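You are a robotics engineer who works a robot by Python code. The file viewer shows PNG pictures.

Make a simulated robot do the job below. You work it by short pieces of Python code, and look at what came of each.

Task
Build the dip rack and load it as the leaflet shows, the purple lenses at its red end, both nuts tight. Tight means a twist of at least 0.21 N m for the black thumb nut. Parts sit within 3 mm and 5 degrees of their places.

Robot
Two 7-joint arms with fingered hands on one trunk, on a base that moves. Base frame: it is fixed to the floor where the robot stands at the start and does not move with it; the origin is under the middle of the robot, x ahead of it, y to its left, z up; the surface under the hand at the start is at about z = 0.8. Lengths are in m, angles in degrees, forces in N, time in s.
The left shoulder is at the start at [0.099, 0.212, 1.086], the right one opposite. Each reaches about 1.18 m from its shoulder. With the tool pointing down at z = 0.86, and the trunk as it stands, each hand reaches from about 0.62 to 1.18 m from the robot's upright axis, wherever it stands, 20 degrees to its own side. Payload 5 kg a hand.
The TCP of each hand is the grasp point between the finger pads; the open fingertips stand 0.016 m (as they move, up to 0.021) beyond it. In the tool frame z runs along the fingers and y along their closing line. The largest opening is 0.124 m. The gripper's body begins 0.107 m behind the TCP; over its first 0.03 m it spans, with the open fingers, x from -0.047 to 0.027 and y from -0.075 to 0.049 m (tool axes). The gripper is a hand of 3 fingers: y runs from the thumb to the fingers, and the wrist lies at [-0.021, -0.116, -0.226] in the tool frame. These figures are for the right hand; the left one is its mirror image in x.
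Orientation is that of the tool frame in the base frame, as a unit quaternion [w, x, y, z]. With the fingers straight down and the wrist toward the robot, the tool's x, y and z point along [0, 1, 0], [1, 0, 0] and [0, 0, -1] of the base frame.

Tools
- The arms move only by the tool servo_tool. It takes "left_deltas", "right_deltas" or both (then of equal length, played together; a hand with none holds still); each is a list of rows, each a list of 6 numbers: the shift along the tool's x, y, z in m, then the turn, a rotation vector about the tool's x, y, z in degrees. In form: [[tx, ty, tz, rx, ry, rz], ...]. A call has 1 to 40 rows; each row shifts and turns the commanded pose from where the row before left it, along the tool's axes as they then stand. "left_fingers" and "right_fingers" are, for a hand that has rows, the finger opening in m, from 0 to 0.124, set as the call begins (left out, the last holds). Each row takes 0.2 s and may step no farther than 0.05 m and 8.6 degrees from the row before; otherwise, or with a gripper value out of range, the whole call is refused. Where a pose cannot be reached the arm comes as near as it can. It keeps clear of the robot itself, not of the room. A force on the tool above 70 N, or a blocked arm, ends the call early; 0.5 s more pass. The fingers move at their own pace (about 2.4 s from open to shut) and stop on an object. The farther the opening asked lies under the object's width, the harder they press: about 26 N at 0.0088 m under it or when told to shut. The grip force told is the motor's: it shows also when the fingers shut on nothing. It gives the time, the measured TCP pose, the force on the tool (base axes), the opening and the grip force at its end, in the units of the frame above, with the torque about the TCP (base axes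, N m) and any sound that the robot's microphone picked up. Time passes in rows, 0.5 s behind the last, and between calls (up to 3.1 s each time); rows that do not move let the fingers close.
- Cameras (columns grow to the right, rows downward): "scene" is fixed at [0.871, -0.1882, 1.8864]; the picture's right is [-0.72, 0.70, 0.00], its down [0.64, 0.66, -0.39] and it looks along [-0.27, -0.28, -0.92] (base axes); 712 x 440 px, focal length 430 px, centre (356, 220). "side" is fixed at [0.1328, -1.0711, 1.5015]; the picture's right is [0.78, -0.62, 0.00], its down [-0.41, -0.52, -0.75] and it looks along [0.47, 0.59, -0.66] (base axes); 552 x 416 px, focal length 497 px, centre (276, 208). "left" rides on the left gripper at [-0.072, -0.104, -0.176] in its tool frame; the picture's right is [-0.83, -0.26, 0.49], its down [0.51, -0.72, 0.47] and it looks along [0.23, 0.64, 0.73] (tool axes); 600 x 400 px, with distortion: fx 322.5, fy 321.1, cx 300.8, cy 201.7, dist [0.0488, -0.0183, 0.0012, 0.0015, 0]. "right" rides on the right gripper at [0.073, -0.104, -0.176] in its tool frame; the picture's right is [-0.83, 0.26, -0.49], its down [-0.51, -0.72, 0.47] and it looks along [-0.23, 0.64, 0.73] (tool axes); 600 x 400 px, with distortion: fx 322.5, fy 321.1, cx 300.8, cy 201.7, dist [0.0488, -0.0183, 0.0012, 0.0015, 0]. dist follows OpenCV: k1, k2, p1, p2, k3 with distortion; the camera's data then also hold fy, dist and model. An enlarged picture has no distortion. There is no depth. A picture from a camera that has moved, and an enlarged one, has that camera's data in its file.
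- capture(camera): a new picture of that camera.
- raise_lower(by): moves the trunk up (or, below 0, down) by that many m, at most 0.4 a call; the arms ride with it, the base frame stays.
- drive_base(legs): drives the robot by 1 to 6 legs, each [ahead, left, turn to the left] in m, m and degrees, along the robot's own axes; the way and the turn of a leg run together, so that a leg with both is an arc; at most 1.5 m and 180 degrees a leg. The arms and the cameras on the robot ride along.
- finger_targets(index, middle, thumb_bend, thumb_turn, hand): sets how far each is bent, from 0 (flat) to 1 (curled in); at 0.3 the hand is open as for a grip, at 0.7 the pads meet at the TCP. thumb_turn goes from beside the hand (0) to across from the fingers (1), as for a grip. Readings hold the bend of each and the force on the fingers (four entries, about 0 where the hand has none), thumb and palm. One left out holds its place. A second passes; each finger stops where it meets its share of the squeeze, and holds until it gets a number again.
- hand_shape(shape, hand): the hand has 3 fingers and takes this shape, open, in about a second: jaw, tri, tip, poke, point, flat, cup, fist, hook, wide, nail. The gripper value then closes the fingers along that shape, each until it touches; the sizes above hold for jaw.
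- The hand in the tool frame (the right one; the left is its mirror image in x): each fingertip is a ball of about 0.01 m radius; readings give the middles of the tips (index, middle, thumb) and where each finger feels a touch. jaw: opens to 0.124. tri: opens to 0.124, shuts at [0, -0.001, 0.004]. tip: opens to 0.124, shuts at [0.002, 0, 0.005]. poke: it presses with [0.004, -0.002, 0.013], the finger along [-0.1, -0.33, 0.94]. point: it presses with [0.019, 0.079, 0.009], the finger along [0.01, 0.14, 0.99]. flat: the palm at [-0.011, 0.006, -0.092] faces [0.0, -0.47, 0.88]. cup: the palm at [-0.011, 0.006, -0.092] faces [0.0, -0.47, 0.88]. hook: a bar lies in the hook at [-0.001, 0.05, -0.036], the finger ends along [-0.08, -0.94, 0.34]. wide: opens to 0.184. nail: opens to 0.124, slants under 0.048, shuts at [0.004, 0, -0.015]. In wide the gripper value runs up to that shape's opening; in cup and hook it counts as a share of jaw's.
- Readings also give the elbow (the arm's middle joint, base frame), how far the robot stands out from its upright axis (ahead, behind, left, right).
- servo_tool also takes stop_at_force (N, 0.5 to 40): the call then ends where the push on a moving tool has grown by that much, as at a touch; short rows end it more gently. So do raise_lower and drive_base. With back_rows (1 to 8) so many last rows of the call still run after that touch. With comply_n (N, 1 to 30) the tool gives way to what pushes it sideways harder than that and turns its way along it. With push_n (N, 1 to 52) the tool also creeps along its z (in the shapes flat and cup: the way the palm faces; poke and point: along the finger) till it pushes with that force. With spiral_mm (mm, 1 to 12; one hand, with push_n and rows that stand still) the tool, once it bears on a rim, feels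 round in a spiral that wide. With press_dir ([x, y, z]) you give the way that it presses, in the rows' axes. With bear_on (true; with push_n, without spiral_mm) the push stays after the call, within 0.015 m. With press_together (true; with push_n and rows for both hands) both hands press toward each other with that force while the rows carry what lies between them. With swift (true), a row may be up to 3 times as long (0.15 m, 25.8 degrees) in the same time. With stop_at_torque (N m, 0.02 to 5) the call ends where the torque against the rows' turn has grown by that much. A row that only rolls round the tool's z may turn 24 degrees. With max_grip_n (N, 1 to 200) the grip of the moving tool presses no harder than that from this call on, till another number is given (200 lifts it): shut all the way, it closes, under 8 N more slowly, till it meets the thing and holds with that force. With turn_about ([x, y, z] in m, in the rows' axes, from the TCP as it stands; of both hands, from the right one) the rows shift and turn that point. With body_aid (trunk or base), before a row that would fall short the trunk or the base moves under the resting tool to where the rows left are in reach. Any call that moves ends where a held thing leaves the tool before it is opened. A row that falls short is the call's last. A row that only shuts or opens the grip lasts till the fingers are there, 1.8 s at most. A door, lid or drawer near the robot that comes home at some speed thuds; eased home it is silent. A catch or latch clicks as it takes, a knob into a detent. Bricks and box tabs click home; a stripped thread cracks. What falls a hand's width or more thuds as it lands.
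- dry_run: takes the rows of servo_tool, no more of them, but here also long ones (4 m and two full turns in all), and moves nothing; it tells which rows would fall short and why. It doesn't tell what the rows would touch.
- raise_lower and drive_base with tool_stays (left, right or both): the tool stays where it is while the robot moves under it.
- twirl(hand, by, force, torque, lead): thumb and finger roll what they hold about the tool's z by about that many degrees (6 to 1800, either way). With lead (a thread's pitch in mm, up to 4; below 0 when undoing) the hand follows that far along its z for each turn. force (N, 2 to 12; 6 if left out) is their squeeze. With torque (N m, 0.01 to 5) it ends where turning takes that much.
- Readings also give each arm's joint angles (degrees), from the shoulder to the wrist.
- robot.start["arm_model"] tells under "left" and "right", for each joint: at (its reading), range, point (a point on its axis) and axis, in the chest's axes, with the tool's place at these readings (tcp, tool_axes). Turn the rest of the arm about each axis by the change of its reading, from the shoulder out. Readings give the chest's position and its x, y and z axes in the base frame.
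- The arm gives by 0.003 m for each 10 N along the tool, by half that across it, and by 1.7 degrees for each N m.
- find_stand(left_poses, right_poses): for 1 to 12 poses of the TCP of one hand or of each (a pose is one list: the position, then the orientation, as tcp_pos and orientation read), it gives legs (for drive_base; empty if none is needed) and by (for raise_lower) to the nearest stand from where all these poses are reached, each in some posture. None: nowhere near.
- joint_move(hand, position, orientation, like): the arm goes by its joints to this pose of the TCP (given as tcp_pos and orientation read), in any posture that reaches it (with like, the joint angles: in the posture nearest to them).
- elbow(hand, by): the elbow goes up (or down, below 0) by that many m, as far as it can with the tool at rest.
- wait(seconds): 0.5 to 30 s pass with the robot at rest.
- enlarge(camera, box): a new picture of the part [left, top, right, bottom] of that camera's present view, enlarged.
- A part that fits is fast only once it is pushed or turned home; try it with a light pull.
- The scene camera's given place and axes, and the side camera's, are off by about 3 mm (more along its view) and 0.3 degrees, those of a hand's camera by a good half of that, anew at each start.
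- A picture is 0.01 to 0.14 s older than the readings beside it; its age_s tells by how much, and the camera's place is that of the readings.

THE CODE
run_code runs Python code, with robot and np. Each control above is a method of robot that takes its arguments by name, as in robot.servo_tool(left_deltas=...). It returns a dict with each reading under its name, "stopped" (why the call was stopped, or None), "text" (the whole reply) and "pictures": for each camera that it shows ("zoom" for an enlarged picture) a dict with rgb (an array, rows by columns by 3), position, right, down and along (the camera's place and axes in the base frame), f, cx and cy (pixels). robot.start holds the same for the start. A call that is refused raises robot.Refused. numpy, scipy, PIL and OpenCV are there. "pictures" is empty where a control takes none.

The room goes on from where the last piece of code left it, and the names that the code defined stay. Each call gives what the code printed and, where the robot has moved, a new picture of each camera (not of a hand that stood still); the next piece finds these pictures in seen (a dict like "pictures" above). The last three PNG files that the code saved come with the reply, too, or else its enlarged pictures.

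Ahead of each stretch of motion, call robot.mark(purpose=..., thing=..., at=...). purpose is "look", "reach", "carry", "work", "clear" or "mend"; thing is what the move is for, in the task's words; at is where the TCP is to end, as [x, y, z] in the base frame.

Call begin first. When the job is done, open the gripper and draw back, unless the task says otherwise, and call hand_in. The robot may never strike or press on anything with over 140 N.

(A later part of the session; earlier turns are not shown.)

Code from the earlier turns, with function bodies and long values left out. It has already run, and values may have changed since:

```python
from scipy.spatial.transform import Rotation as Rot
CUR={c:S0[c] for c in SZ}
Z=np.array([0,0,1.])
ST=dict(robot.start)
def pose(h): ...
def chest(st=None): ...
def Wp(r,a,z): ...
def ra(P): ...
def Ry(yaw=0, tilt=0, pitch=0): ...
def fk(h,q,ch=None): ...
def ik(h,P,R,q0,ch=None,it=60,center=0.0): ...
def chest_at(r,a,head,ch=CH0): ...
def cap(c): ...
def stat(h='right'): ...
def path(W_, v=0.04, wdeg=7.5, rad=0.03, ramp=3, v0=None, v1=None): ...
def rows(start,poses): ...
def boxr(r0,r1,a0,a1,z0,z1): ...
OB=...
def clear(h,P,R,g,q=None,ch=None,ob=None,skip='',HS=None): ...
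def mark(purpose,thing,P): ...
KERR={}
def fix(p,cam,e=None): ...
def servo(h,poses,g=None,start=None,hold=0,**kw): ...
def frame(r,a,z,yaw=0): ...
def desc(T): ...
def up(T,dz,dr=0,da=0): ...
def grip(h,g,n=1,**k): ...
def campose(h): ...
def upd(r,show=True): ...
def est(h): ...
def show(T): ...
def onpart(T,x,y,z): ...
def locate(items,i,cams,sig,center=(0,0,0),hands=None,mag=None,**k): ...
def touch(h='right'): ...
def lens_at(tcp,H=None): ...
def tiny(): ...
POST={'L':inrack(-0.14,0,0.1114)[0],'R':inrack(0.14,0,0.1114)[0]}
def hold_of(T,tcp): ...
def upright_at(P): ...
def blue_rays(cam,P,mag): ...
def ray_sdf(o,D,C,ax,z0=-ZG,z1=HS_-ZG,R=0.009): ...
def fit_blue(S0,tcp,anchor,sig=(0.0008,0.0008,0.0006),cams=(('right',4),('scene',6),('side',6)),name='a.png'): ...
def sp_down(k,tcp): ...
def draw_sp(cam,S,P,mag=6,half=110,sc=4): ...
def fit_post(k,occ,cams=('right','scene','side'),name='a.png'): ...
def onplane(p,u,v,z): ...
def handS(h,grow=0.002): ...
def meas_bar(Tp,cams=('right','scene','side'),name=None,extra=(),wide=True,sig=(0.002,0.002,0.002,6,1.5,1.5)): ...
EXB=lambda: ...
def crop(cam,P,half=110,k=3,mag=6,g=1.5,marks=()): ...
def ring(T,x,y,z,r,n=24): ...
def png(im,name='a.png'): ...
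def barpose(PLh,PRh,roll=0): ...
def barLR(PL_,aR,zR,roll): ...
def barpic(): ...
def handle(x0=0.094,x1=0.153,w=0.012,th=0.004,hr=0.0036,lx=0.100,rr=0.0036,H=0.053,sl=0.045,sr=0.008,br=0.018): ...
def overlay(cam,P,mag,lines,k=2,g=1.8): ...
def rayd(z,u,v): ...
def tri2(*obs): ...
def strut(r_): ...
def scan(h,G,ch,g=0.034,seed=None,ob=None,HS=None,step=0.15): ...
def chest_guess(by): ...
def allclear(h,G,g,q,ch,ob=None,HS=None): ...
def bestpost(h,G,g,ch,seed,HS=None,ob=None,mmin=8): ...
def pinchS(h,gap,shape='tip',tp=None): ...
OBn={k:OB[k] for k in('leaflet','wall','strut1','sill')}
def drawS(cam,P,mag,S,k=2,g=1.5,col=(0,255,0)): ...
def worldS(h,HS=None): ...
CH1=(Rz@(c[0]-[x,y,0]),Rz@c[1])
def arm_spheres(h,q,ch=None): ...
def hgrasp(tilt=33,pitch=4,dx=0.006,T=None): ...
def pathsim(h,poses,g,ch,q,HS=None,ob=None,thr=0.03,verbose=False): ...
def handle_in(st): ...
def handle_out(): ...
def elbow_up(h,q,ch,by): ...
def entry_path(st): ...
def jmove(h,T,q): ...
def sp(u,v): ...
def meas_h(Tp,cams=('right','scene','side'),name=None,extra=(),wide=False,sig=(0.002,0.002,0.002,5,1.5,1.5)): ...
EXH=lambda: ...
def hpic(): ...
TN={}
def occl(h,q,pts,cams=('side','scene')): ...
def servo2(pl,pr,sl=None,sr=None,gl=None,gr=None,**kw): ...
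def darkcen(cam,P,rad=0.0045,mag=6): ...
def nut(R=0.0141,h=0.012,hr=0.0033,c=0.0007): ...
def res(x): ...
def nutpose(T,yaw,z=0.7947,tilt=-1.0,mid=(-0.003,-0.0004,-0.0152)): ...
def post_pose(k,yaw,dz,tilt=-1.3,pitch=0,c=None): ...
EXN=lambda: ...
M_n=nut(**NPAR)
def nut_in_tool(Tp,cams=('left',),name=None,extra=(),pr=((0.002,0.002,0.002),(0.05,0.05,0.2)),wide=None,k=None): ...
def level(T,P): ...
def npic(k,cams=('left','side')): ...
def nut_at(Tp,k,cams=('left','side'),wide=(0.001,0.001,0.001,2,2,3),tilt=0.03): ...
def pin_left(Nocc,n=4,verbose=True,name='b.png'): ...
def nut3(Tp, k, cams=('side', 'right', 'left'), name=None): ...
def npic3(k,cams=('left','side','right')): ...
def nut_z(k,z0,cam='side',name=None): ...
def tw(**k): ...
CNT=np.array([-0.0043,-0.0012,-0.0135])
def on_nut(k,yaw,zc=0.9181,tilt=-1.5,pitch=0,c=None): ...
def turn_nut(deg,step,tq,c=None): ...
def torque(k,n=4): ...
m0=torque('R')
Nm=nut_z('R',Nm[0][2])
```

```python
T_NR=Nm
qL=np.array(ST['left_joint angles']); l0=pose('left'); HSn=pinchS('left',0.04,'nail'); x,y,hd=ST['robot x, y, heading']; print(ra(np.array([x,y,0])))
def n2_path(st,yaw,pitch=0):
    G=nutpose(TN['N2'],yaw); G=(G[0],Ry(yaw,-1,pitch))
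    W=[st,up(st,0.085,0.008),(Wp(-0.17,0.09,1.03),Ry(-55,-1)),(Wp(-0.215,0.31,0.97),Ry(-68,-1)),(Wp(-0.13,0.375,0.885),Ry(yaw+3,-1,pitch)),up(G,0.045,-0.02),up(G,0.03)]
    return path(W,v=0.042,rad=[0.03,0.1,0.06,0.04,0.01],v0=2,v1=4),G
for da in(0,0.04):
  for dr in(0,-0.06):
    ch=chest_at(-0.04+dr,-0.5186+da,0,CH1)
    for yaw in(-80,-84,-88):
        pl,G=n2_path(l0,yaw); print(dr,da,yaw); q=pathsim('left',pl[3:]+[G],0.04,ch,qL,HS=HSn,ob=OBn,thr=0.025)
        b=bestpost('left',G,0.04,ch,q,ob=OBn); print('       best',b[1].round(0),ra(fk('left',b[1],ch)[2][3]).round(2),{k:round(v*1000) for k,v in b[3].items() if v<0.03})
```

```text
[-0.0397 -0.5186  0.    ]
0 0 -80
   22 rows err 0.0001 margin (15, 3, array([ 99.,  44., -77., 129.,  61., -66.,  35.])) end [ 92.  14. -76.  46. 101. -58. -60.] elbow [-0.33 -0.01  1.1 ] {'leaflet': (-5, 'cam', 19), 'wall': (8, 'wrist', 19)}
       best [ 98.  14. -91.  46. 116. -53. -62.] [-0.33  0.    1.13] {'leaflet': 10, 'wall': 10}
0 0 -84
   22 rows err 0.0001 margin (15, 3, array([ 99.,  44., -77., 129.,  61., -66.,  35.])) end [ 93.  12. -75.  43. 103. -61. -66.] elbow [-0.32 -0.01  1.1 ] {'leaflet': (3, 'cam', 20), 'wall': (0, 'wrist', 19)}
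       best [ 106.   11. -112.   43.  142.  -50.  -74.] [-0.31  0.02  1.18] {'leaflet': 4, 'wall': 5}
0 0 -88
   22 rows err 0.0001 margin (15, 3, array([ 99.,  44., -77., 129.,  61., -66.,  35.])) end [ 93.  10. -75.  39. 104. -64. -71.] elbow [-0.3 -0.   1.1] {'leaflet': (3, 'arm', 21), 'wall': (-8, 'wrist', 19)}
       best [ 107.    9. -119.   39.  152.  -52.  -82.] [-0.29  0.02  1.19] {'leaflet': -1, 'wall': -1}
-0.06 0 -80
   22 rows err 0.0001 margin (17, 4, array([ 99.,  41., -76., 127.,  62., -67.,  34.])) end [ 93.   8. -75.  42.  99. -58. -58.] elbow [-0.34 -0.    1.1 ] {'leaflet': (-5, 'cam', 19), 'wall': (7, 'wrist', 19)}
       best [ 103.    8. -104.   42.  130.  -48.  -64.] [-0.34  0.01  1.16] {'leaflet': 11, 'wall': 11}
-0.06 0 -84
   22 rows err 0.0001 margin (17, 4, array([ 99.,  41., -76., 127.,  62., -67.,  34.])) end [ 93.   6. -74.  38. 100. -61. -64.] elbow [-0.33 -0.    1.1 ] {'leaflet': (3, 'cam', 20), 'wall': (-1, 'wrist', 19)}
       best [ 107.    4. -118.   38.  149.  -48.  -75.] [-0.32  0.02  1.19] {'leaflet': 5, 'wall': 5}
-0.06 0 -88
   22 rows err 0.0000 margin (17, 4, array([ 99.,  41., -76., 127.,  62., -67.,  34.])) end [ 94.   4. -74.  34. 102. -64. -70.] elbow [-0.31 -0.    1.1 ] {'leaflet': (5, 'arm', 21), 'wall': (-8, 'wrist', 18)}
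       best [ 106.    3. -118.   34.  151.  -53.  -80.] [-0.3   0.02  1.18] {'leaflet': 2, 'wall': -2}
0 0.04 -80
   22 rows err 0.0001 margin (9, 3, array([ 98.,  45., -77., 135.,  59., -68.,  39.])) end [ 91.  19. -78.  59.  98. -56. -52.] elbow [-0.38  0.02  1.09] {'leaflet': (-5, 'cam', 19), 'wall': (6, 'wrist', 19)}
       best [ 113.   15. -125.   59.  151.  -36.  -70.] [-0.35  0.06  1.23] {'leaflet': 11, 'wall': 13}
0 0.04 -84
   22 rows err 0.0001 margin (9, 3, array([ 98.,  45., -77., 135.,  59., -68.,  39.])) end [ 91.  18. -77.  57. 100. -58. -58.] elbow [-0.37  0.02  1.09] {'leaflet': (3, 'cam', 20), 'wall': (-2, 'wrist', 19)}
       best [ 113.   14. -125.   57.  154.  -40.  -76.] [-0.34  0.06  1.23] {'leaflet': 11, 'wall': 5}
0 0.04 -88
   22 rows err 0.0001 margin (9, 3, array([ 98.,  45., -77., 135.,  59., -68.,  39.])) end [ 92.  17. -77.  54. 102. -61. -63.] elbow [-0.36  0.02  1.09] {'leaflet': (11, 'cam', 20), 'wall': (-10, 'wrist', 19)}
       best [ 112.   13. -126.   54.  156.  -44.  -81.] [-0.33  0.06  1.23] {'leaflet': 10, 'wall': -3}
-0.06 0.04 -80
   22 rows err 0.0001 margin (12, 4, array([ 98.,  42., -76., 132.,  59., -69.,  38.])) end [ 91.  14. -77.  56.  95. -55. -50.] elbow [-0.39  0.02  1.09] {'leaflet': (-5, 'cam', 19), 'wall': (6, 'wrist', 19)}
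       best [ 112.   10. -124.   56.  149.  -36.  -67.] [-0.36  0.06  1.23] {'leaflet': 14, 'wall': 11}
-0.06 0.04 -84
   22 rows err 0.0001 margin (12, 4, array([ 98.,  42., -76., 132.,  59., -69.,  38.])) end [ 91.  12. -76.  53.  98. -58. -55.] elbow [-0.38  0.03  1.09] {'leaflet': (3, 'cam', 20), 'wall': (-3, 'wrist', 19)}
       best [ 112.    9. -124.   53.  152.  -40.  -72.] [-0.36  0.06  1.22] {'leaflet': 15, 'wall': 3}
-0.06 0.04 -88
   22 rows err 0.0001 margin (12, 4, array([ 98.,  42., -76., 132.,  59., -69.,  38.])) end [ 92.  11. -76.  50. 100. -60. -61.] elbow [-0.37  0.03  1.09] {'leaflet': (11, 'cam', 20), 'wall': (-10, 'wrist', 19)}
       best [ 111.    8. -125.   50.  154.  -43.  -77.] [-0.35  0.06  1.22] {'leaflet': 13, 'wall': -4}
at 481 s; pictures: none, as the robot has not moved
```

```python
def n2pose(yaw,tilt,pitch,z=0.8108):
    R=Ry(yaw,tilt,pitch); P=TN['N2'][0].copy(); P[2]=z+0.021*np.sin(np.radians(max(0,-tilt-2))); return P-R@np.array([-0.004,-0.0012,-0.0155]),R
res_=[]
ch=chest(); OBn2=dict(OBn,leafbase=OB['leafbase'])
for yaw in(-76,-82,-88,-94,-100,-106):
  for tilt in(-2,-5,-8):
    for pitch in(-12,-8,-4,0,4,8,12):
        G=n2pose(yaw,tilt,pitch); c=clear('left',*G,0.04,ob=OBn2,HS=HSn); s1=min(v[0] for v in c.values())
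        if s1<0.008: continue
        q,e,m=ik('left',*G,np.array([93.,12,-75,43,103,-61,-66]),ch)
        if e>1e-3: continue
        c2=clear('left',*G,0.04,q,ch,ob=OBn2,HS=HSn); b=bestpost('left',G,0.04,ch,q,ob=OBn)
        res_.append((min(s1,b[0]),min(v[0] for v in c2.values()),yaw,tilt,pitch,b[1].round(0),ra(fk('left',b[1],ch)[2][3])[2],{k:(round(v[0]*1000),v[1]) for k,v in c2.items() if v[0]<0.025}))
for x in sorted(res_,key=lambda x:-x[0])[:12]: print(round(x[0]*1000),round(x[1]*1000),*x[2:])
print()
for x in sorted(res_,key=lambda x:-x[1])[:8]: print(round(x[0]*1000),round(x[1]*1000),*x[2:])
```

```text
25 22 -94 -8 12 [ 106.   15. -113.   49.  152.  -43.  -96.] 1.1835351736390296 {'wall': (22, 'wrist')}
25 22 -88 -8 8 [ 104.   16. -107.   49.  143.  -43.  -85.] 1.1697647945144443 {'wall': (22, 'wrist')}
21 20 -94 -5 12 [ 96.  17. -88.  50. 118. -51. -82.] 1.1218261930917997 {'leaflet': (20, 'arm'), 'wall': (22, 'wrist'), 'leafbase': (25, 'i')}
20 20 -88 -8 12 [ 89.  18. -72.  54. 102. -51. -73.] 1.0754268489844176 {'leaflet': (20, 'cam')}
19 19 -88 -5 8 [ 97.  16. -88.  50. 117. -50. -75.] 1.1244671047942751 {'leaflet': (19, 'cam'), 'wall': (21, 'wrist')}
17 17 -82 -8 4 [ 104.   16. -108.   50.  143.  -42.  -78.] 1.171130484309558 {'leaflet': (17, 'cam'), 'wall': (22, 'wrist'), 'leafbase': (22, 't')}
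16 9 -82 -8 0 [ 106.   13. -115.   44.  154.  -46.  -82.] 1.1807248162100392 {'leaflet': (24, 'cam'), 'wall': (9, 'wrist'), 'leafbase': (23, 't')}
16 10 -76 -8 -4 [ 106.   13. -115.   44.  154.  -45.  -75.] 1.1799251205764192 {'leaflet': (18, 'cam'), 'wall': (10, 'wrist'), 'leafbase': (20, 't')}
15 9 -100 -5 12 [ 106.   12. -115.   45.  152.  -49. -100.] 1.1859789836171155 {'leaflet': (18, 'arm'), 'wall': (9, 'wrist'), 'leafbase': (21, 'i')}
15 9 -88 -8 4 [ 106.   13. -114.   44.  154.  -47.  -88.] 1.1807442119607947 {'wall': (9, 'wrist')}
15 8 -94 -8 8 [ 106.   13. -114.   44.  154.  -49.  -95.] 1.1798765181751303 {'wall': (8, 'wrist')}
15 8 -100 -8 12 [ 105.   13. -113.   44.  155.  -50. -103.] 1.1780290560050286 {'wall': (8, 'wrist'), 'leafbase': (22, 'i')}

25 22 -94 -8 12 [ 106.   15. -113.   49.  152.  -43.  -96.] 1.1835351736390296 {'wall': (22, 'wrist')}
25 22 -88 -8 8 [ 104.   16. -107.   49.  143.  -43.  -85.] 1.1697647945144443 {'wall': (22, 'wrist')}
21 20 -94 -5 12 [ 96.  17. -88.  50. 118. -51. -82.] 1.1218261930917997 {'leaflet': (20, 'arm'), 'wall': (22, 'wrist'), 'leafbase': (25, 'i')}
20 20 -88 -8 12 [ 89.  18. -72.  54. 102. -51. -73.] 1.0754268489844176 {'leaflet': (20, 'cam')}
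19 19 -88 -5 8 [ 97.  16. -88.  50. 117. -50. -75.] 1.1244671047942751 {'leaflet': (19, 'cam'), 'wall': (21, 'wrist')}
17 17 -82 -8 4 [ 104.   16. -108.   50.  143.  -42.  -78.] 1.171130484309558 {'leaflet': (17, 'cam'), 'wall': (22, 'wrist'), 'leafbase': (22, 't')}
14 14 -88 -5 12 [ 93.  18. -82.  54. 107. -48. -72.] 1.1039962662837177 {'leaflet': (14, 'cam')}
11 11 -82 -5 4 [ 97.  16. -89.  49. 117. -49. -67.] 1.1260950376486596 {'leaflet': (11, 'cam'), 'wall': (20, 'wrist'), 'leafbase': (23, 't')}
at 481 s; pictures: none, as the robot has not moved
```

```python
G=n2pose(-87,-4.5,7.5); print(show(G))
W=[l0,up(l0,0.09,0.01),(Wp(-0.17,0.08,1.03),Ry(-58,-1)),(Wp(-0.215,0.31,0.965),Ry(-72,-3,3)),(Wp(-0.125,0.378,0.875),Ry(-86,-4.5,7)),up(G,0.042,-0.025),up(G,0.032)]
pl=path(W,v=0.04,rad=[0.03,0.1,0.06,0.04,0.012],v0=3,v1=4)
OBy={k:v for k,v in OB.items() if k not in('postR','spR','plR','bar')}
q=pathsim('left',pl+[G],0.04,chest(),qL,HS=HSn,ob=OBy,thr=0.035,verbose=True)
print(robot.dry_run(left_deltas=rows(l0,pl))['text'][:200])
```

```text
raz [ -6.1 379.3 797. ] ang [-87.   -4.5   7.5]
0 raz [139.    3.1 913.7] ang [-46.95  -1.48   0.17] [ 92.  23. -86. 123.  39. -73.  54.] {'handle': (16, 't'), 'lenses': (26, 't'), 'legR': (11, 't')}
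1 raz [141.2   3.1 933.3] ang [-46.95  -1.48   0.17] [ 93.  22. -85. 124.  41. -75.  54.] {'handle': (18, 't'), 'legR': (13, 't')}
2 raz [144.5   3.1 962.7] ang [-46.95  -1.48   0.17] [ 95.  22. -83. 124.  44. -77.  54.] {'handle': (27, 't'), 'legR': (21, 't')}
3 raz [129.    7.6 994.8] ang [-47.61  -1.45   0.16] [ 97.  23. -81. 126.  48. -77.  53.] {}
4 raz [  91.1   16.8 1000.4] ang [-48.93  -1.39   0.14] [ 98.  29. -79. 127.  51. -74.  48.] {}
5 raz [  53.    26.  1004.7] ang [-50.25  -1.33   0.13] [ 98.  34. -78. 128.  54. -72.  44.] {}
6 raz [  14.9   35.3 1009. ] ang [-51.57  -1.28   0.11] [ 98.  39. -77. 129.  58. -69.  39.] {}
7 raz [ -23.2   44.5 1013.3] ang [-52.9   -1.22   0.09] [ 98.  44. -76. 129.  62. -66.  33.] {}
8 raz [ -61.3   53.7 1017.7] ang [-54.22  -1.16   0.07] [ 98.  49. -76. 129.  67. -63.  26.] {}
9 raz [ -98.9   64.7 1021.3] ang [-55.64  -1.13   0.07] [ 99.  54. -75. 128.  72. -61.  19.] {}
10 raz [-133.6   83.3 1022. ] ang [-57.42  -1.19   0.18] [ 99.  57. -74. 125.  78. -59.  10.] {}
11 raz [-161.3  110.9 1018.5] ang [-59.56  -1.37   0.43] [ 98.  58. -74. 120.  83. -58.   1.] {}
12 raz [-179.7  144.8 1011.1] ang [-61.87  -1.65   0.81] [ 98.  57. -74. 114.  87. -57.  -8.] {}
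13 raz [-189.9  181.5 1001.3] ang [-64.16  -1.97   1.26] [ 98.  55. -74. 108.  91. -57. -16.] {}
14 raz [-197.2  218.8  990.8] ang [-66.44  -2.3    1.75] [ 97.  53. -73. 101.  94. -57. -24.] {}
15 raz [-204.3  256.1  980.1] ang [-68.72  -2.6    2.26] [ 97.  49. -73.  93.  97. -58. -32.] {'leaflet': (18, 'i')}
16 raz [-205.2  292.5  965.6] ang [-71.53  -2.97   2.93] [ 97.  46. -72.  85. 100. -59. -41.] {'leaflet': (26, 'i')}
17 raz [-192.8  323.   944.4] ang [-75.14  -3.43   3.87] [ 96.  41. -72.  78. 101. -60. -49.] {'leaflet': (34, 'i')}
18 raz [-170.1  344.   920.1] ang [-78.97  -3.87   4.95] [ 95.  36. -72.  72. 103. -61. -56.] {}
19 raz [-145.3  362.4  895.5] ang [-82.77  -4.24   6.05] [ 94.  32. -72.  65. 104. -61. -62.] {}
20 raz [-115.3  375.2  873.7] ang [-85.53  -4.46   6.89] [ 94.  27. -72.  60. 104. -61. -67.] {'wall': (26, 'wrist')}
21 raz [-79.6 378.6 857.6] ang [-86.48  -4.5    7.24] [ 93.  24. -72.  57. 103. -60. -68.] {'wall': (21, 'wrist')}
22 raz [-50.1 379.  846.3] ang [-86.8  -4.5   7.4] [ 93.  21. -73.  56. 102. -58. -68.] {'wall': (21, 'wrist')}
23 raz [-28.  379.3 837.8] ang [-86.98  -4.5    7.49] [ 93.  19. -73.  54. 102. -58. -67.] {'leaflet': (22, 'cam'), 'wall': (20, 'wrist')}
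24 raz [-13.4 379.3 831.9] ang [-87.   -4.5   7.5] [ 92.  17. -74.  53. 102. -57. -67.] {'leaflet': (9, 'cam'), 'wall': (20, 'wrist'), 'table': (34, 't')}
25 raz [ -6.1 379.3 829. ] ang [-87.   -4.5   7.5] [ 92.  17. -74.  53. 101. -57. -67.] {'leaflet': (4, 'cam'), 'wall': (20, 'wrist'), 'table': (31, 't')}
26 raz [ -6.1 379.3 797. ] ang [-87.   -4.5   7.5] [ 91.  15. -74.  50. 102. -56. -70.] {'leaflet': (16, 'cam'), 'leafbase': (26, 't'), 'wall': (21, 'wrist'), 'table': (-1, 't')}
   27 rows err 0.0001 margin (15, 7, array([ 98.,  44., -76., 129.,  62., -66.,  33.])) end [ 91.  15. -74.  50. 102. -56. -70.] elbow [-0.35 -0.02  1.09] {'leaflet': (4, 'cam', 25), 'leafbase': (26, 't', 26), 'wall': (20, 'wrist', 24), 'table': (-1, 't', 26), 'handle': (16, 't', 0), 'lenses': (26, 't', 0), 'legR': (11, 't', 0)}
every row is in reach
left fingertips at the last pose, as now bent (base frame): [[0.914, -0.418, 0.843], [0.929, -0.395, 0.901], [0.922, -0.379, 0.844]]
at 481 s; pictures: scene, side
```

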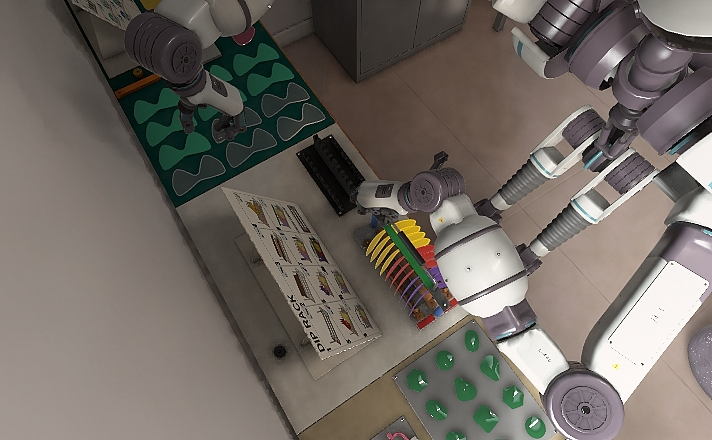

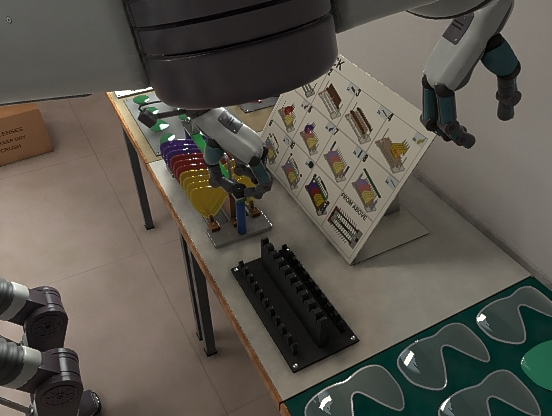

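```python
W=[l0,up(l0,0.095,0.01),(Wp(-0.185,0.08,1.03),Ry(-58,-1)),(Wp(-0.228,0.31,0.96),Ry(-72,-3,3)),(Wp(-0.125,0.38,0.865),Ry(-86,-4.5,7)),up(G,0.032,-0.035,0.004),up(G,0.022,-0.003,0.004)]
pl=path(W,v=0.04,rad=[0.03,0.1,0.06,0.04,0.012],v0=3,v1=4)
OBy['nut2']=boxr(-0.022,0.006,0.359,0.387,0.8,0.8145)
q=pathsim('left',pl,0.04,chest(),qL,HS=HSn,ob=OBy,thr=0.035)
mark('clear','black thumb nut',up(l0,0.09)[0])
r=grip('left',0.04,1); stat('left')
mark('reach','black thumb nut',G[0])
r=servo('left',pl,start=pose('left')); print(r['stopped']); stat('left')
```

```text
27 rows err 0.0000 margin (14, 7, array([ 98.,  43., -76., 130.,  62., -67.,  34.])) end [ 92.  16. -74.  51. 102. -57. -69.] elbow [-0.35 -0.02  1.1 ] {'leaflet': (12, 'cam', 26), 'wall': (17, 'wrist', 25), 'table': (21, 't', 26), 'handle': (16, 't', 0), 'lenses': (26, 't', 0), 'legR': (11, 't', 0), 'nut2': (14, 't', 26)}
t 482.9 stopped: None | left joints allow a turn about the tool's z of: [220.0, -110.0]
left raz [0.1381 0.003  0.9039] ang [-47.46  -1.37   0.21] F [-0.   0.6 -0.2] M [-0.03, -0.01, 0.0] gap 0.0425 grip 0.1 
   q [90.8, 23.0, -86.5, 122.6, 38.2, -72.3, 53.2] bend [0.68, 0.93, 0.47, 1.0] ff [0.0, 0.1, 0.1, 0.1, 0.0, 0.0] 
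   tips [[-0.004, 0.03, -0.0143], [0.0127, -0.0039, -0.0574], [-0.0027, -0.0333, -0.0176]] nail
t 488.7 stopped: None | left joints allow a turn about the tool's z of: [30.0, -190.0]
None
left raz [-0.0074  0.3859  0.818 ] ang [-86.78  -4.35   7.42] F [-0.3  0.7 -0.6] M [0.0, 0.01, -0.01] gap 0.0408 grip 0.1 
   q [91.3, 15.5, -72.1, 50.2, 100.4, -57.2, -68.8] bend [0.68, 0.93, 0.5, 1.0] ff [0.1, 0.1, 0.1, 0.0, 0.0, 0.0] 
   tips [[-0.004, 0.03, -0.0143], [0.0127, -0.0039, -0.0574], [-0.0027, -0.0311, -0.0167]] nail
at 489 s; pictures: scene, left, side
```

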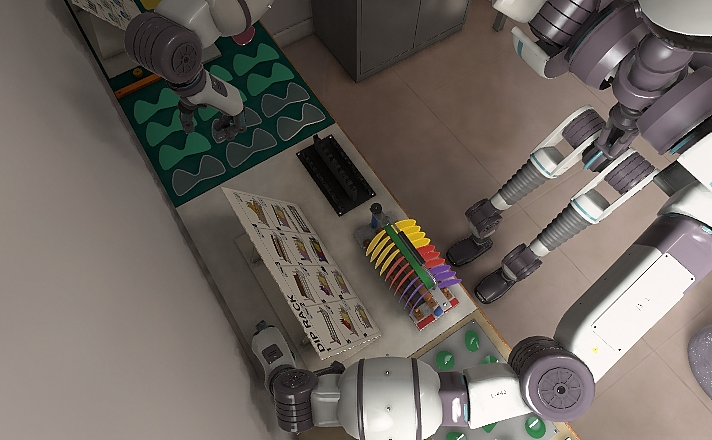

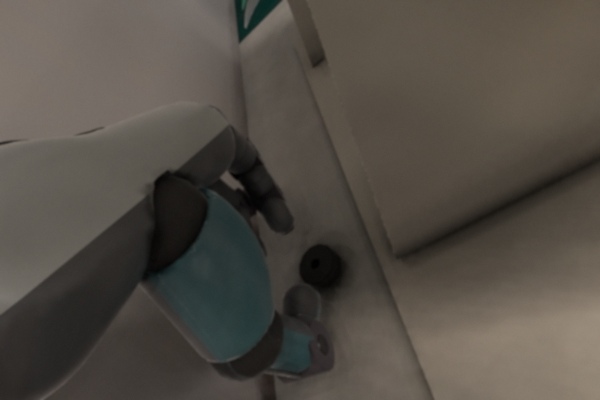

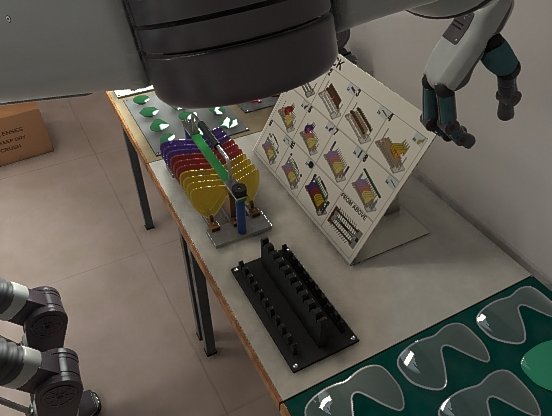

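```python
KERR.clear(); N2=frame(-0.0081,0.3732,0.8035,6.8)
def nut_rel(Tp,name=None,sz=0.0001,tilt=0.002):
    hands=[handS('left',0.0)]; T=locate([(M_n,Tp,((0.004,0.004,sz),(tilt,tilt,0.2)))],0,['left'],[0.0015,0.0015,sz,np.degrees(tilt),np.degrees(tilt),4],center=(0,0,0.005),camfree=False,mag={'left':6},hands=hands,name=name,quiet=True)[0]
    t=campose('left'); H=hold_of(T,t); print(desc(T),'| disc centre in tool',((onpart(T,0,0,0.0052)-t[0])@t[1]*1000).round(1),'axis',H[1][:,2].round(3),'\n cam',show(t),'read',show(pose('left'))); return T,t
Nm,tl=nut_rel(N2,name='a.png')
```

```text
coarse raz [ -9.6  373.81 804.37] mm  yaw 3.62 pitch -1.78 roll 1.00
raz [ -9.65 373.88 804.36] mm  yaw 6.18 pitch -1.76 roll 1.00 | disc centre in tool [-12.8  -3.    7.4] axis [ 0.113  0.046 -0.993] 
 cam raz [ -8.2 385.6 818.8] ang [-86.76  -4.34   7.57] read raz [ -7.4 385.9 818. ] ang [-86.78  -4.35   7.42]
at 489 s; pictures: a.png
```

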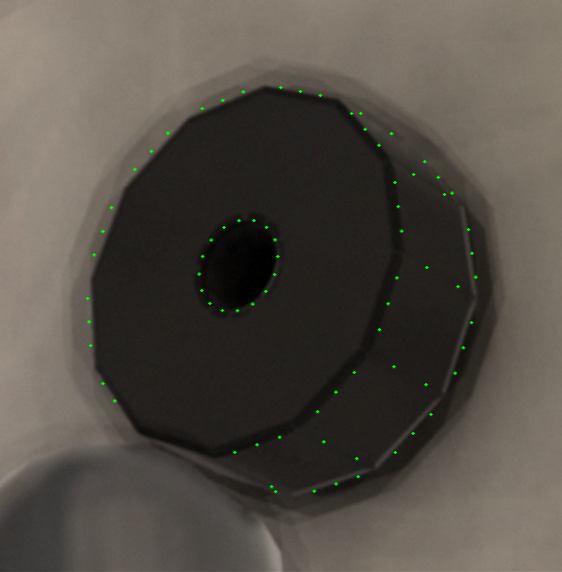

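```python
TN['N2']=frame(-0.0091,0.3741,0.8003,6.5)
G=n2pose(-87,-4.5,7.5,z=0.8100); print(show(G))
pl=path([tl,up(G,0.013,0,0.001),up(G,0.004),up(G,-0.003)],v=0.0052,wdeg=2.5,ramp=0,rad=0.003)
q=pathsim('left',pl,0.04,chest(),np.array(ST['left_joint angles']),HS=HSn,ob=OBn2,thr=0.03)
r=servo('left',pl,start=tl,stop_at_force=2.5); print(len(pl),r['stopped']); stat('left')
def nut_rel(Tp,name=None):
    hands=[handS('left',0.0)]; T=locate([(M_n,Tp,((0.004,0.004,0.002),(0.03,0.03,0.2)))],0,['left'],[0.0015,0.0015,0.0002,0.5,0.5,4],center=(0,0,0.005),camfree=False,mag={'left':6},hands=hands,name=name,quiet=True)[0]
    e=fix(CUR['left'],'left')['position']; c=onpart(T,0,0,0.0104); c2=e+(c-e)*(Tp[0][2]+0.0104-e[2])/(c[2]-e[2]); T=(T[0]+c2-c,T[1])
    t=campose('left'); H=hold_of(T,t); print(desc(T),'| disc centre in tool',((onpart(T,0,0,0.0052)-t[0])@t[1]*1000).round(1),'axis',H[1][:,2].round(3),'\n cam',show(t),'read',show(pose('left'))); return T,t
Nm,tl=nut_rel(frame(-0.0091,0.3741,0.8035,6.5),name='a.png')
```

```text
raz [ -7.1 380.2 796.2] ang [-87.   -4.5   7.5]
   6 rows err 0.0000 margin (38, 3, array([ 90.,  15., -72.,  50., 100., -56., -70.])) end [ 90.  15. -72.  49. 100. -56. -71.] elbow [-0.34 -0.02  1.08] {'leaflet': (12, 'cam', 0), 'wall': (17, 'wrist', 0), 'leafbase': (25, 't', 5)}
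t 490.6 stopped: stopped in row 6 (left hand): the force on the tool changed by as much as was asked; the commanded pose now lies on the row's line, as far along as the tool got | left joints allow a turn about the tool's z of: [30.0, -190.0] ; stopped in row 6 (left hand): the force on the tool changed by as much as was asked; the commanded pose now lies on the row's line, as far along as the tool got
6 stopped in row 6 (left hand): the force on the tool changed by as much as was asked; the commanded pose now lies on the row's line, as far along as the tool got
left raz [-0.0065  0.3789  0.7964] ang [-87.35  -4.3    7.55] F [-0.2  0.4  1.3] M [0.04, 0.03, 0.02] gap 0.0406 grip 0.1 
   q [89.7, 15.1, -71.6, 49.4, 99.9, -56.7, -70.4] bend [0.68, 0.93, 0.5, 1.0] ff [0.0, 0.0, 0.0, 0.1, 1.2, 0.0] 
   tips [[-0.004, 0.03, -0.0143], [0.0127, -0.0039, -0.0574], [-0.0022, -0.0313, -0.0157]] nail
coarse raz [-10.07 371.99 803.71] mm  yaw 6.54 pitch 1.50 roll 1.72
raz [-10.04 371.94 803.51] mm  yaw 7.86 pitch 2.09 roll 0.83 | disc centre in tool [ -5.    0.2 -12.5] axis [ 0.119  0.11  -0.987] 
 cam raz [ -9.5 378.5 797. ] ang [-87.28  -4.17   7.54] read raz [ -6.5 378.9 796.4] ang [-87.35  -4.3    7.55]
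at 491 s; pictures: scene, left, side, a.png
```

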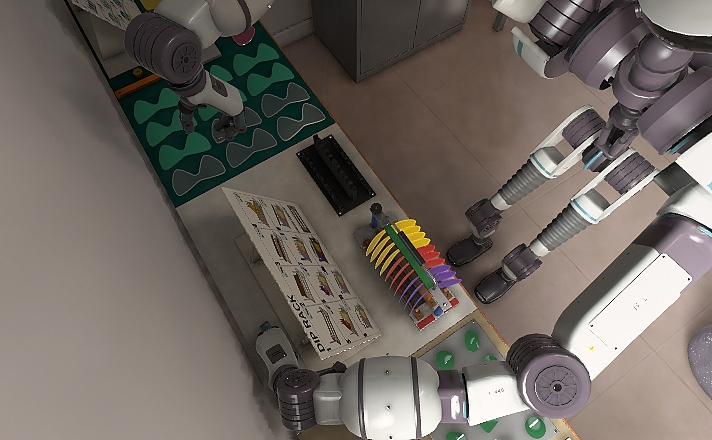

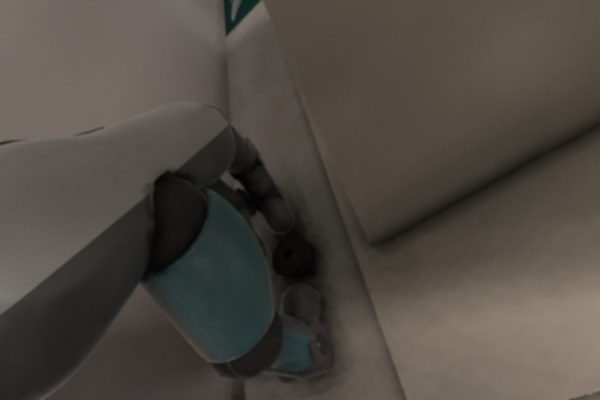

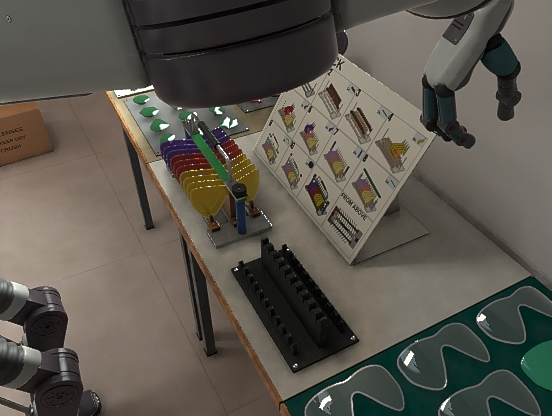

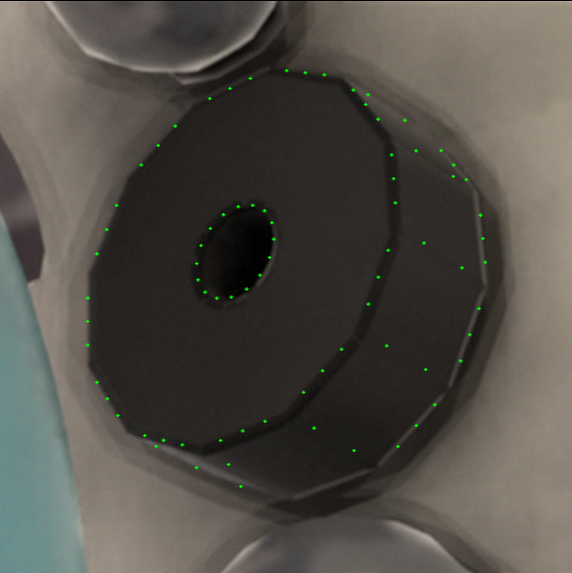

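```python
r=grip('left',0.0,6,max_grip_n=7,push_n=2.5); print(r['stopped']); stat('left'); print(touch('left'))
ff=ST['left_finger forces']
if ff[0]>4 and ff[4]>4 and 0.018<ST['left_finger_gap']<0.026:
    mark('carry','black thumb nut',POST['L']); t=pose('left')
    tg=[up(t,0.004),up(t,0.011,-0.002,0.001),up(t,0.018,-0.008,0.002)]
    r=servo('left',tg,start=t,hold=2); print(r['stopped']); stat('left'); print(touch('left'))
    t=campose('left'); Nm,tl=nut_rel(lens_at(t,hold_of(Nm,tl)),name='a.png')
```

```text
t 493.3 stopped: None | left joints allow a turn about the tool's z of: [30.0, -190.0]
None
left raz [-0.008   0.3796  0.7956] ang [-87.35  -4.3    7.55] F [0.7 1.1 2.4] M [0.05, 0.03, 0.01] gap 0.0222 grip 6.6 
   q [89.6, 15.0, -71.5, 49.2, 99.9, -56.8, -70.6] bend [0.72, 1.0, 0.5, 1.0] ff [6.4, 0.0, 0.0, 0.0, 7.7, 0.0] 
   tips [[-0.0051, 0.0202, -0.0145], [0.0133, -0.0032, -0.07], [-0.0033, -0.0232, -0.017]] nail
   touch [[-0.0035, 0.0138, -0.0153], None, [-0.0049, -0.0167, -0.0137]] mean [-0.07, 0.49, 2.69]
None
t 494.6 stopped: None | left joints allow a turn about the tool's z of: [30.0, -200.0]
None
left raz [-0.0164  0.381   0.8126] ang [-87.36  -4.41   7.56] F [0.4 0.4 0.1] M [0.0, 0.0, 0.03] gap 0.022 grip 6.3 
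   q [90.3, 16.2, -70.9, 50.8, 99.7, -57.8, -69.6] bend [0.72, 1.0, 0.5, 1.0] ff [6.2, 0.1, 0.0, 0.0, 5.8, 0.0] 
   tips [[-0.0051, 0.0202, -0.0145], [0.0133, -0.0032, -0.07], [-0.0033, -0.0232, -0.017]] nail
   touch [[-0.0039, 0.0131, -0.0141], None, [-0.0046, -0.0144, -0.0159]] mean [-0.03, 0.42, -0.09]
None
coarse raz [-18.97 375.21 819.05] mm  yaw 9.05 pitch 0.16 roll 1.56
raz [-18.97 375.32 818.96] mm  yaw 11.59 pitch 0.54 roll 1.16 | disc centre in tool [ -5.2  -1.3 -12.6] axis [ 0.112  0.087 -0.99 ] 
 cam raz [-17.1 382.1 812.5] ang [-87.24  -4.28   7.5 ] read raz [-16.4 381.  812.6] ang [-87.36  -4.41   7.56]
at 495 s; pictures: scene, left, side, a.png
```

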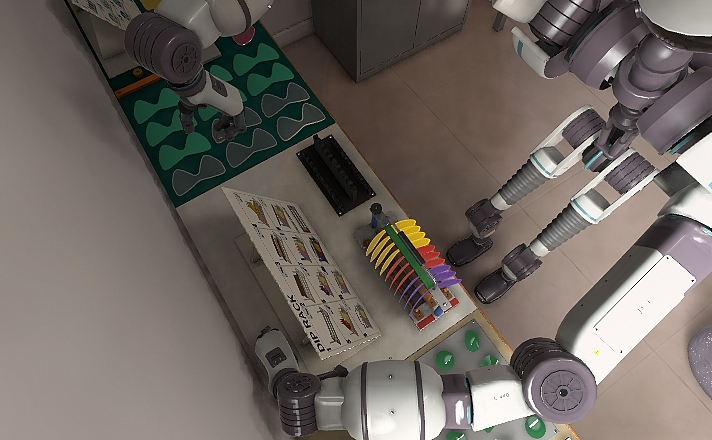

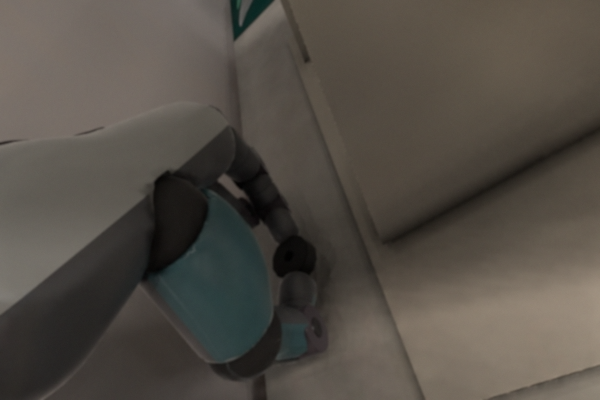

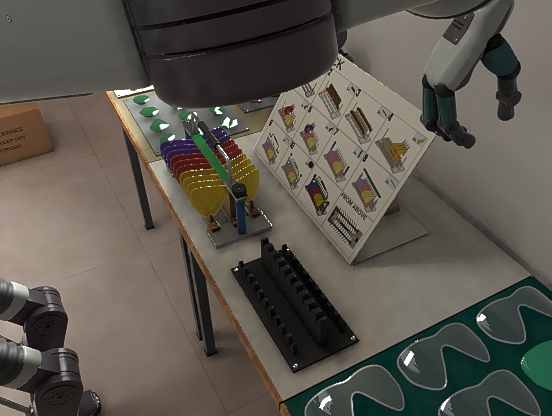

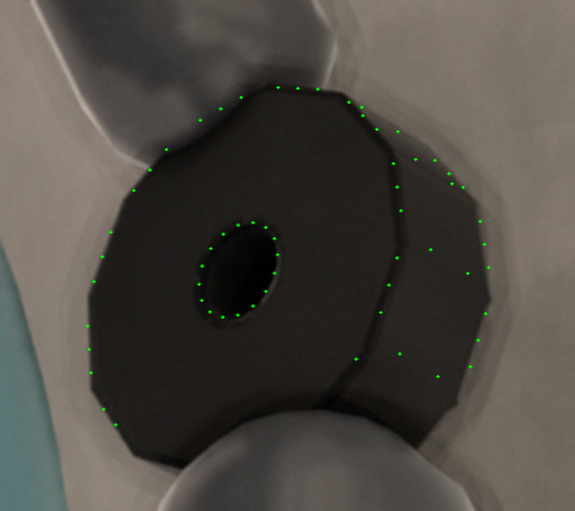

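```python
HOLDN=hold_of(level(Nm,Nm[0]),tl); CN=np.array([-0.0049,-0.0013,-0.0130])
def on_post(k,yaw,zb,tilt=-4.4,pitch=7.3): return on_nut(k,yaw,zb+0.0052,tilt,pitch,CN)
HSc=pinchS('left',0.022,'nail',ST['left_fingertips']); HSc=(np.vstack([HSc[0],[[*CN,0.015]]]),HSc[1]+['nut'])
qL=np.array(ST['left_joint angles']); qR=np.array(ST['right_joint angles'])
def out_path(st,Gp):
    W=[st,(Wp(-0.07,0.383,0.835),Ry(-87,-4.4,7.4)),(Wp(-0.15,0.372,0.885),Ry(-82,-4.4,7.4)),(Wp(-0.232,0.30,0.965),Ry(-70,-4.4,7.4)),(Wp(-0.20,0.08,1.0),Ry(-50,-4.4,7.4)),up(Gp,0.05,-0.004),Gp]
    return path(W,v=0.04,rad=[0.03,0.04,0.06,0.06,0.02],v0=2,v1=4)
OBy={k:v for k,v in OB.items() if k not in('postL','spL')}
for br,ba in((-0.0397,-0.5186),(-0.0397,-0.59),(-0.15,-0.56)):
    ch=chest_at(br,ba,0,CH1); print(br,ba)
    Gp=on_post('L',-35,0.9215+0.012); q=qL
    for P,R in out_path(tl,Gp)[8:]: q,e,m=ik('left',P,R,q,ch,it=14)
    for yaw,ti,pi_ in((-35,-4.4,7.3),(-35,-1.5,0),(-15,-1.5,0),(0,-1.5,0),(-60,-1.5,0)):
        G=on_post('L',yaw,0.913,ti,pi_); qq,e,m=ik('left',*G,q,ch); c=clear('left',*G,0.03,qq,ch,ob=OBy,HS=pinchS('left',0.03,'nail')); print('  ',yaw,qq.round(0),'e%.4f m%.0f'%(e,m),'elbow',ra(fk('left',qq,ch)[2][3]).round(2),{k:(round(v[0]*1000),v[1]) for k,v in c.items() if v[0]<0.02})
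```

```text
-0.0397 -0.5186
   -35 [ 82.  59. -79. 141.  30. -68.  50.] e0.0000 m3 elbow [-0.64 -0.22  1.12] {'lenses': (14, 'i'), 'bar': (7, 't'), 'legL': (18, 'i'), 'plL': (2, 't')}
   -35 [ 83.  61. -78. 139.  41. -63.  48.] e0.0000 m5 elbow [-0.65 -0.22  1.13] {'lenses': (12, 'i'), 'bar': (7, 't'), 'legL': (19, 'i'), 'plL': (2, 't')}
   -15 [ 79.  56. -76. 141.  30. -80.  69.] e0.0000 m3 elbow [-0.63 -0.2   1.1 ] {'lenses': (18, 'i'), 'bar': (9, 't'), 'plL': (4, 't')}
   0 [ 78.  51. -75. 142.  26. -94.  82.] e0.0000 m2 elbow [-0.6  -0.18  1.08] {'bar': (10, 't'), 'plL': (5, 't')}
   -60 [ 90.  62. -83. 133.  63. -49.  14.] e0.0001 m11 elbow [-0.66 -0.22  1.17] {'handle': (6, 'i'), 'lenses': (10, 'i'), 'bar': (6, 'i'), 'legL': (5, 'i'), 'plL': (2, 'i')}
-0.0397 -0.59
   -35 [ 86.  56. -79. 132.  36. -64.  45.] e0.0000 m12 elbow [-0.63 -0.26  1.13] {'lenses': (14, 'i'), 'bar': (7, 't'), 'legL': (18, 'i'), 'plL': (2, 't')}
   -35 [ 86.  57. -78. 129.  46. -60.  42.] e0.0000 m15 elbow [-0.63 -0.27  1.14] {'lenses': (12, 'i'), 'bar': (7, 't'), 'legL': (19, 'i'), 'plL': (2, 't')}
   -15 [ 83.  53. -76. 132.  35. -75.  64.] e0.0000 m12 elbow [-0.62 -0.25  1.11] {'lenses': (18, 'i'), 'bar': (9, 't'), 'plL': (4, 't')}
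   0 [ 82.  49. -75. 133.  30. -88.  78.] e0.0001 m11 elbow [-0.59 -0.24  1.09] {'bar': (10, 't'), 'plL': (5, 't')}
   -60 [ 93.  58. -84. 123.  70. -48.   6.] e0.0000 m21 elbow [-0.64 -0.26  1.17] {'handle': (6, 'i'), 'lenses': (10, 'i'), 'bar': (6, 'i'), 'legL': (5, 'i'), 'plL': (2, 'i')}
-0.15 -0.56
   -35 [ 88.  42. -84. 133.  30. -76.  55.] e0.0000 m11 elbow [-0.65 -0.15  1.1 ] {'lenses': (14, 'i'), 'bar': (7, 't'), 'legL': (18, 'i'), 'plL': (2, 't')}
   -35 [ 88.  44. -82. 130.  38. -70.  54.] e0.0000 m14 elbow [-0.67 -0.16  1.11] {'lenses': (12, 'i'), 'bar': (7, 't'), 'legL': (19, 'i'), 'plL': (2, 't')}
   -15 [ 85.  39. -80. 132.  30. -87.  73.] e0.0001 m12 elbow [-0.64 -0.15  1.08] {'lenses': (18, 'i'), 'bar': (9, 't'), 'plL': (4, 't')}
   0 [  83.   34.  -79.  132.   26. -100.   85.] e0.0000 m12 elbow [-0.6  -0.14  1.06] {'bar': (10, 't'), 'plL': (5, 't')}
   -60 [ 95.  46. -87. 125.  58. -53.  24.] e0.0000 m19 elbow [-0.68 -0.16  1.15] {'handle': (6, 'i'), 'lenses': (10, 'i'), 'bar': (6, 'i'), 'legL': (5, 'i'), 'plL': (2, 'i')}
at 495 s; pictures: none, as the robot has not moved
```

```python
Gp=on_post('L',-38,0.9215+0.012); pl=out_path(tl,Gp)
q=pathsim('left',pl,0.022,chest(),qL,HS=HSc,ob=OBy,thr=0.03)
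ext=[on_post('L',-38,0.913)]+[on_post('L',y,0.913,-1.5,0) for y in(-35,-28,-20,-12,-6,-12,-20,-28,-36,-44,-52,-58)]
print(len(pl+ext),robot.dry_run(left_deltas=rows(tl,pl+ext))['text'][:500]); tiny()
```

```text
19 rows err 0.0001 margin (1, 15, array([ 87.,  61., -74., 143.,  43., -68.,  43.])) end [ 82.  60. -77. 141.  35. -67.  45.] elbow [-0.65 -0.22  1.13] {'leaflet': (28, 'cam', 0), 'wall': (17, 'wrist', 0), 'table': (15, 'nut', 0), 'handle': (20, 'i', 18), 'bar': (19, 'nut', 18), 'legL': (15, 'i', 18), 'plL': (15, 'nut', 18)}
32 every row is in reach
left fingertips at the last pose, as now bent (base frame): [[0.582, -0.218, 0.922], [0.59, -0.188, 0.976], [0.568, -0.177, 0.923]]
at 495 s; pictures: scene, side, t.png
```

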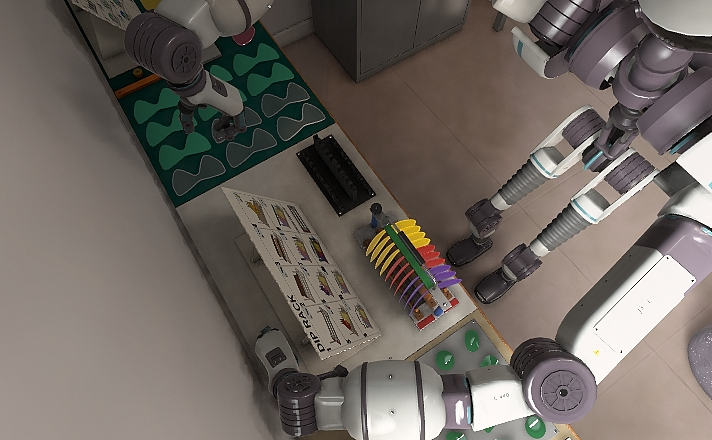

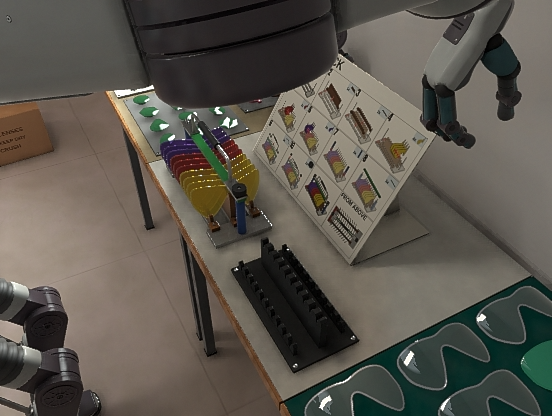

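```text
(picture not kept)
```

```python
Gp=on_post('L',-40,0.9215+0.0095)
W=[tl,(Wp(-0.07,0.383,0.835),Ry(-87,-4.4,7.4)),(Wp(-0.15,0.372,0.88),Ry(-82,-4.4,7.4)),(Wp(-0.232,0.30,0.945),Ry(-70,-4.4,7.4)),(Wp(-0.205,0.09,0.975),Ry(-55,-4.4,7.4)),up(Gp,0.032,-0.008,0.004),Gp]
pl=path(W,v=0.038,rad=[0.03,0.04,0.06,0.06,0.015],v0=2,v1=5)
q=pathsim('left',pl,0.022,chest(),qL,HS=HSc,ob=OB,thr=0.03)
r=servo('left',pl,start=tl); print(r['stopped']); stat('left')
Nm=level(lens_at(est('left'),HOLDN),onpart(lens_at(est('left'),HOLDN),0,0,0))
cap('right'); npic3('L',('left','side','scene'))
```

```text
20 rows err 0.0001 margin (2, 17, array([ 83.,  61., -74., 142.,  39., -66.,  41.])) end [ 81.  60. -75. 141.  36. -66.  42.] elbow [-0.65 -0.23  1.13] {'leaflet': (27, 'cam', 0), 'wall': (17, 'wrist', 1), 'table': (14, 'nut', 0), 'handle': (18, 'i', 19), 'lenses': (29, 'nut', 19), 'postL': (1, 'nut', 19), 'spL': (24, 'nut', 19), 'bar': (16, 'nut', 19), 'legL': (14, 'i', 19), 'plL': (12, 'nut', 19)}
t 498.9 stopped: None | left joints allow a turn about the tool's z of: [240.0, -60.0]
None
left raz [-0.1434  0.0056  0.9245] ang [-39.81  -4.84   7.04] F [-0.9 -0.4 -0.2] M [-0.01, 0.0, 0.0] gap 0.0222 grip 6.9 
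   q [80.2, 60.0, -74.1, 141.1, 36.2, -65.6, 42.0] bend [0.72, 1.0, 0.5, 1.0] ff [5.9, 0.1, 0.0, 0.0, 5.6, 0.1] 
   tips [[-0.0051, 0.0202, -0.0145], [0.0133, -0.0032, -0.07], [-0.0033, -0.0232, -0.017]] nail
at 499 s; pictures: scene, left, side, a.png
```

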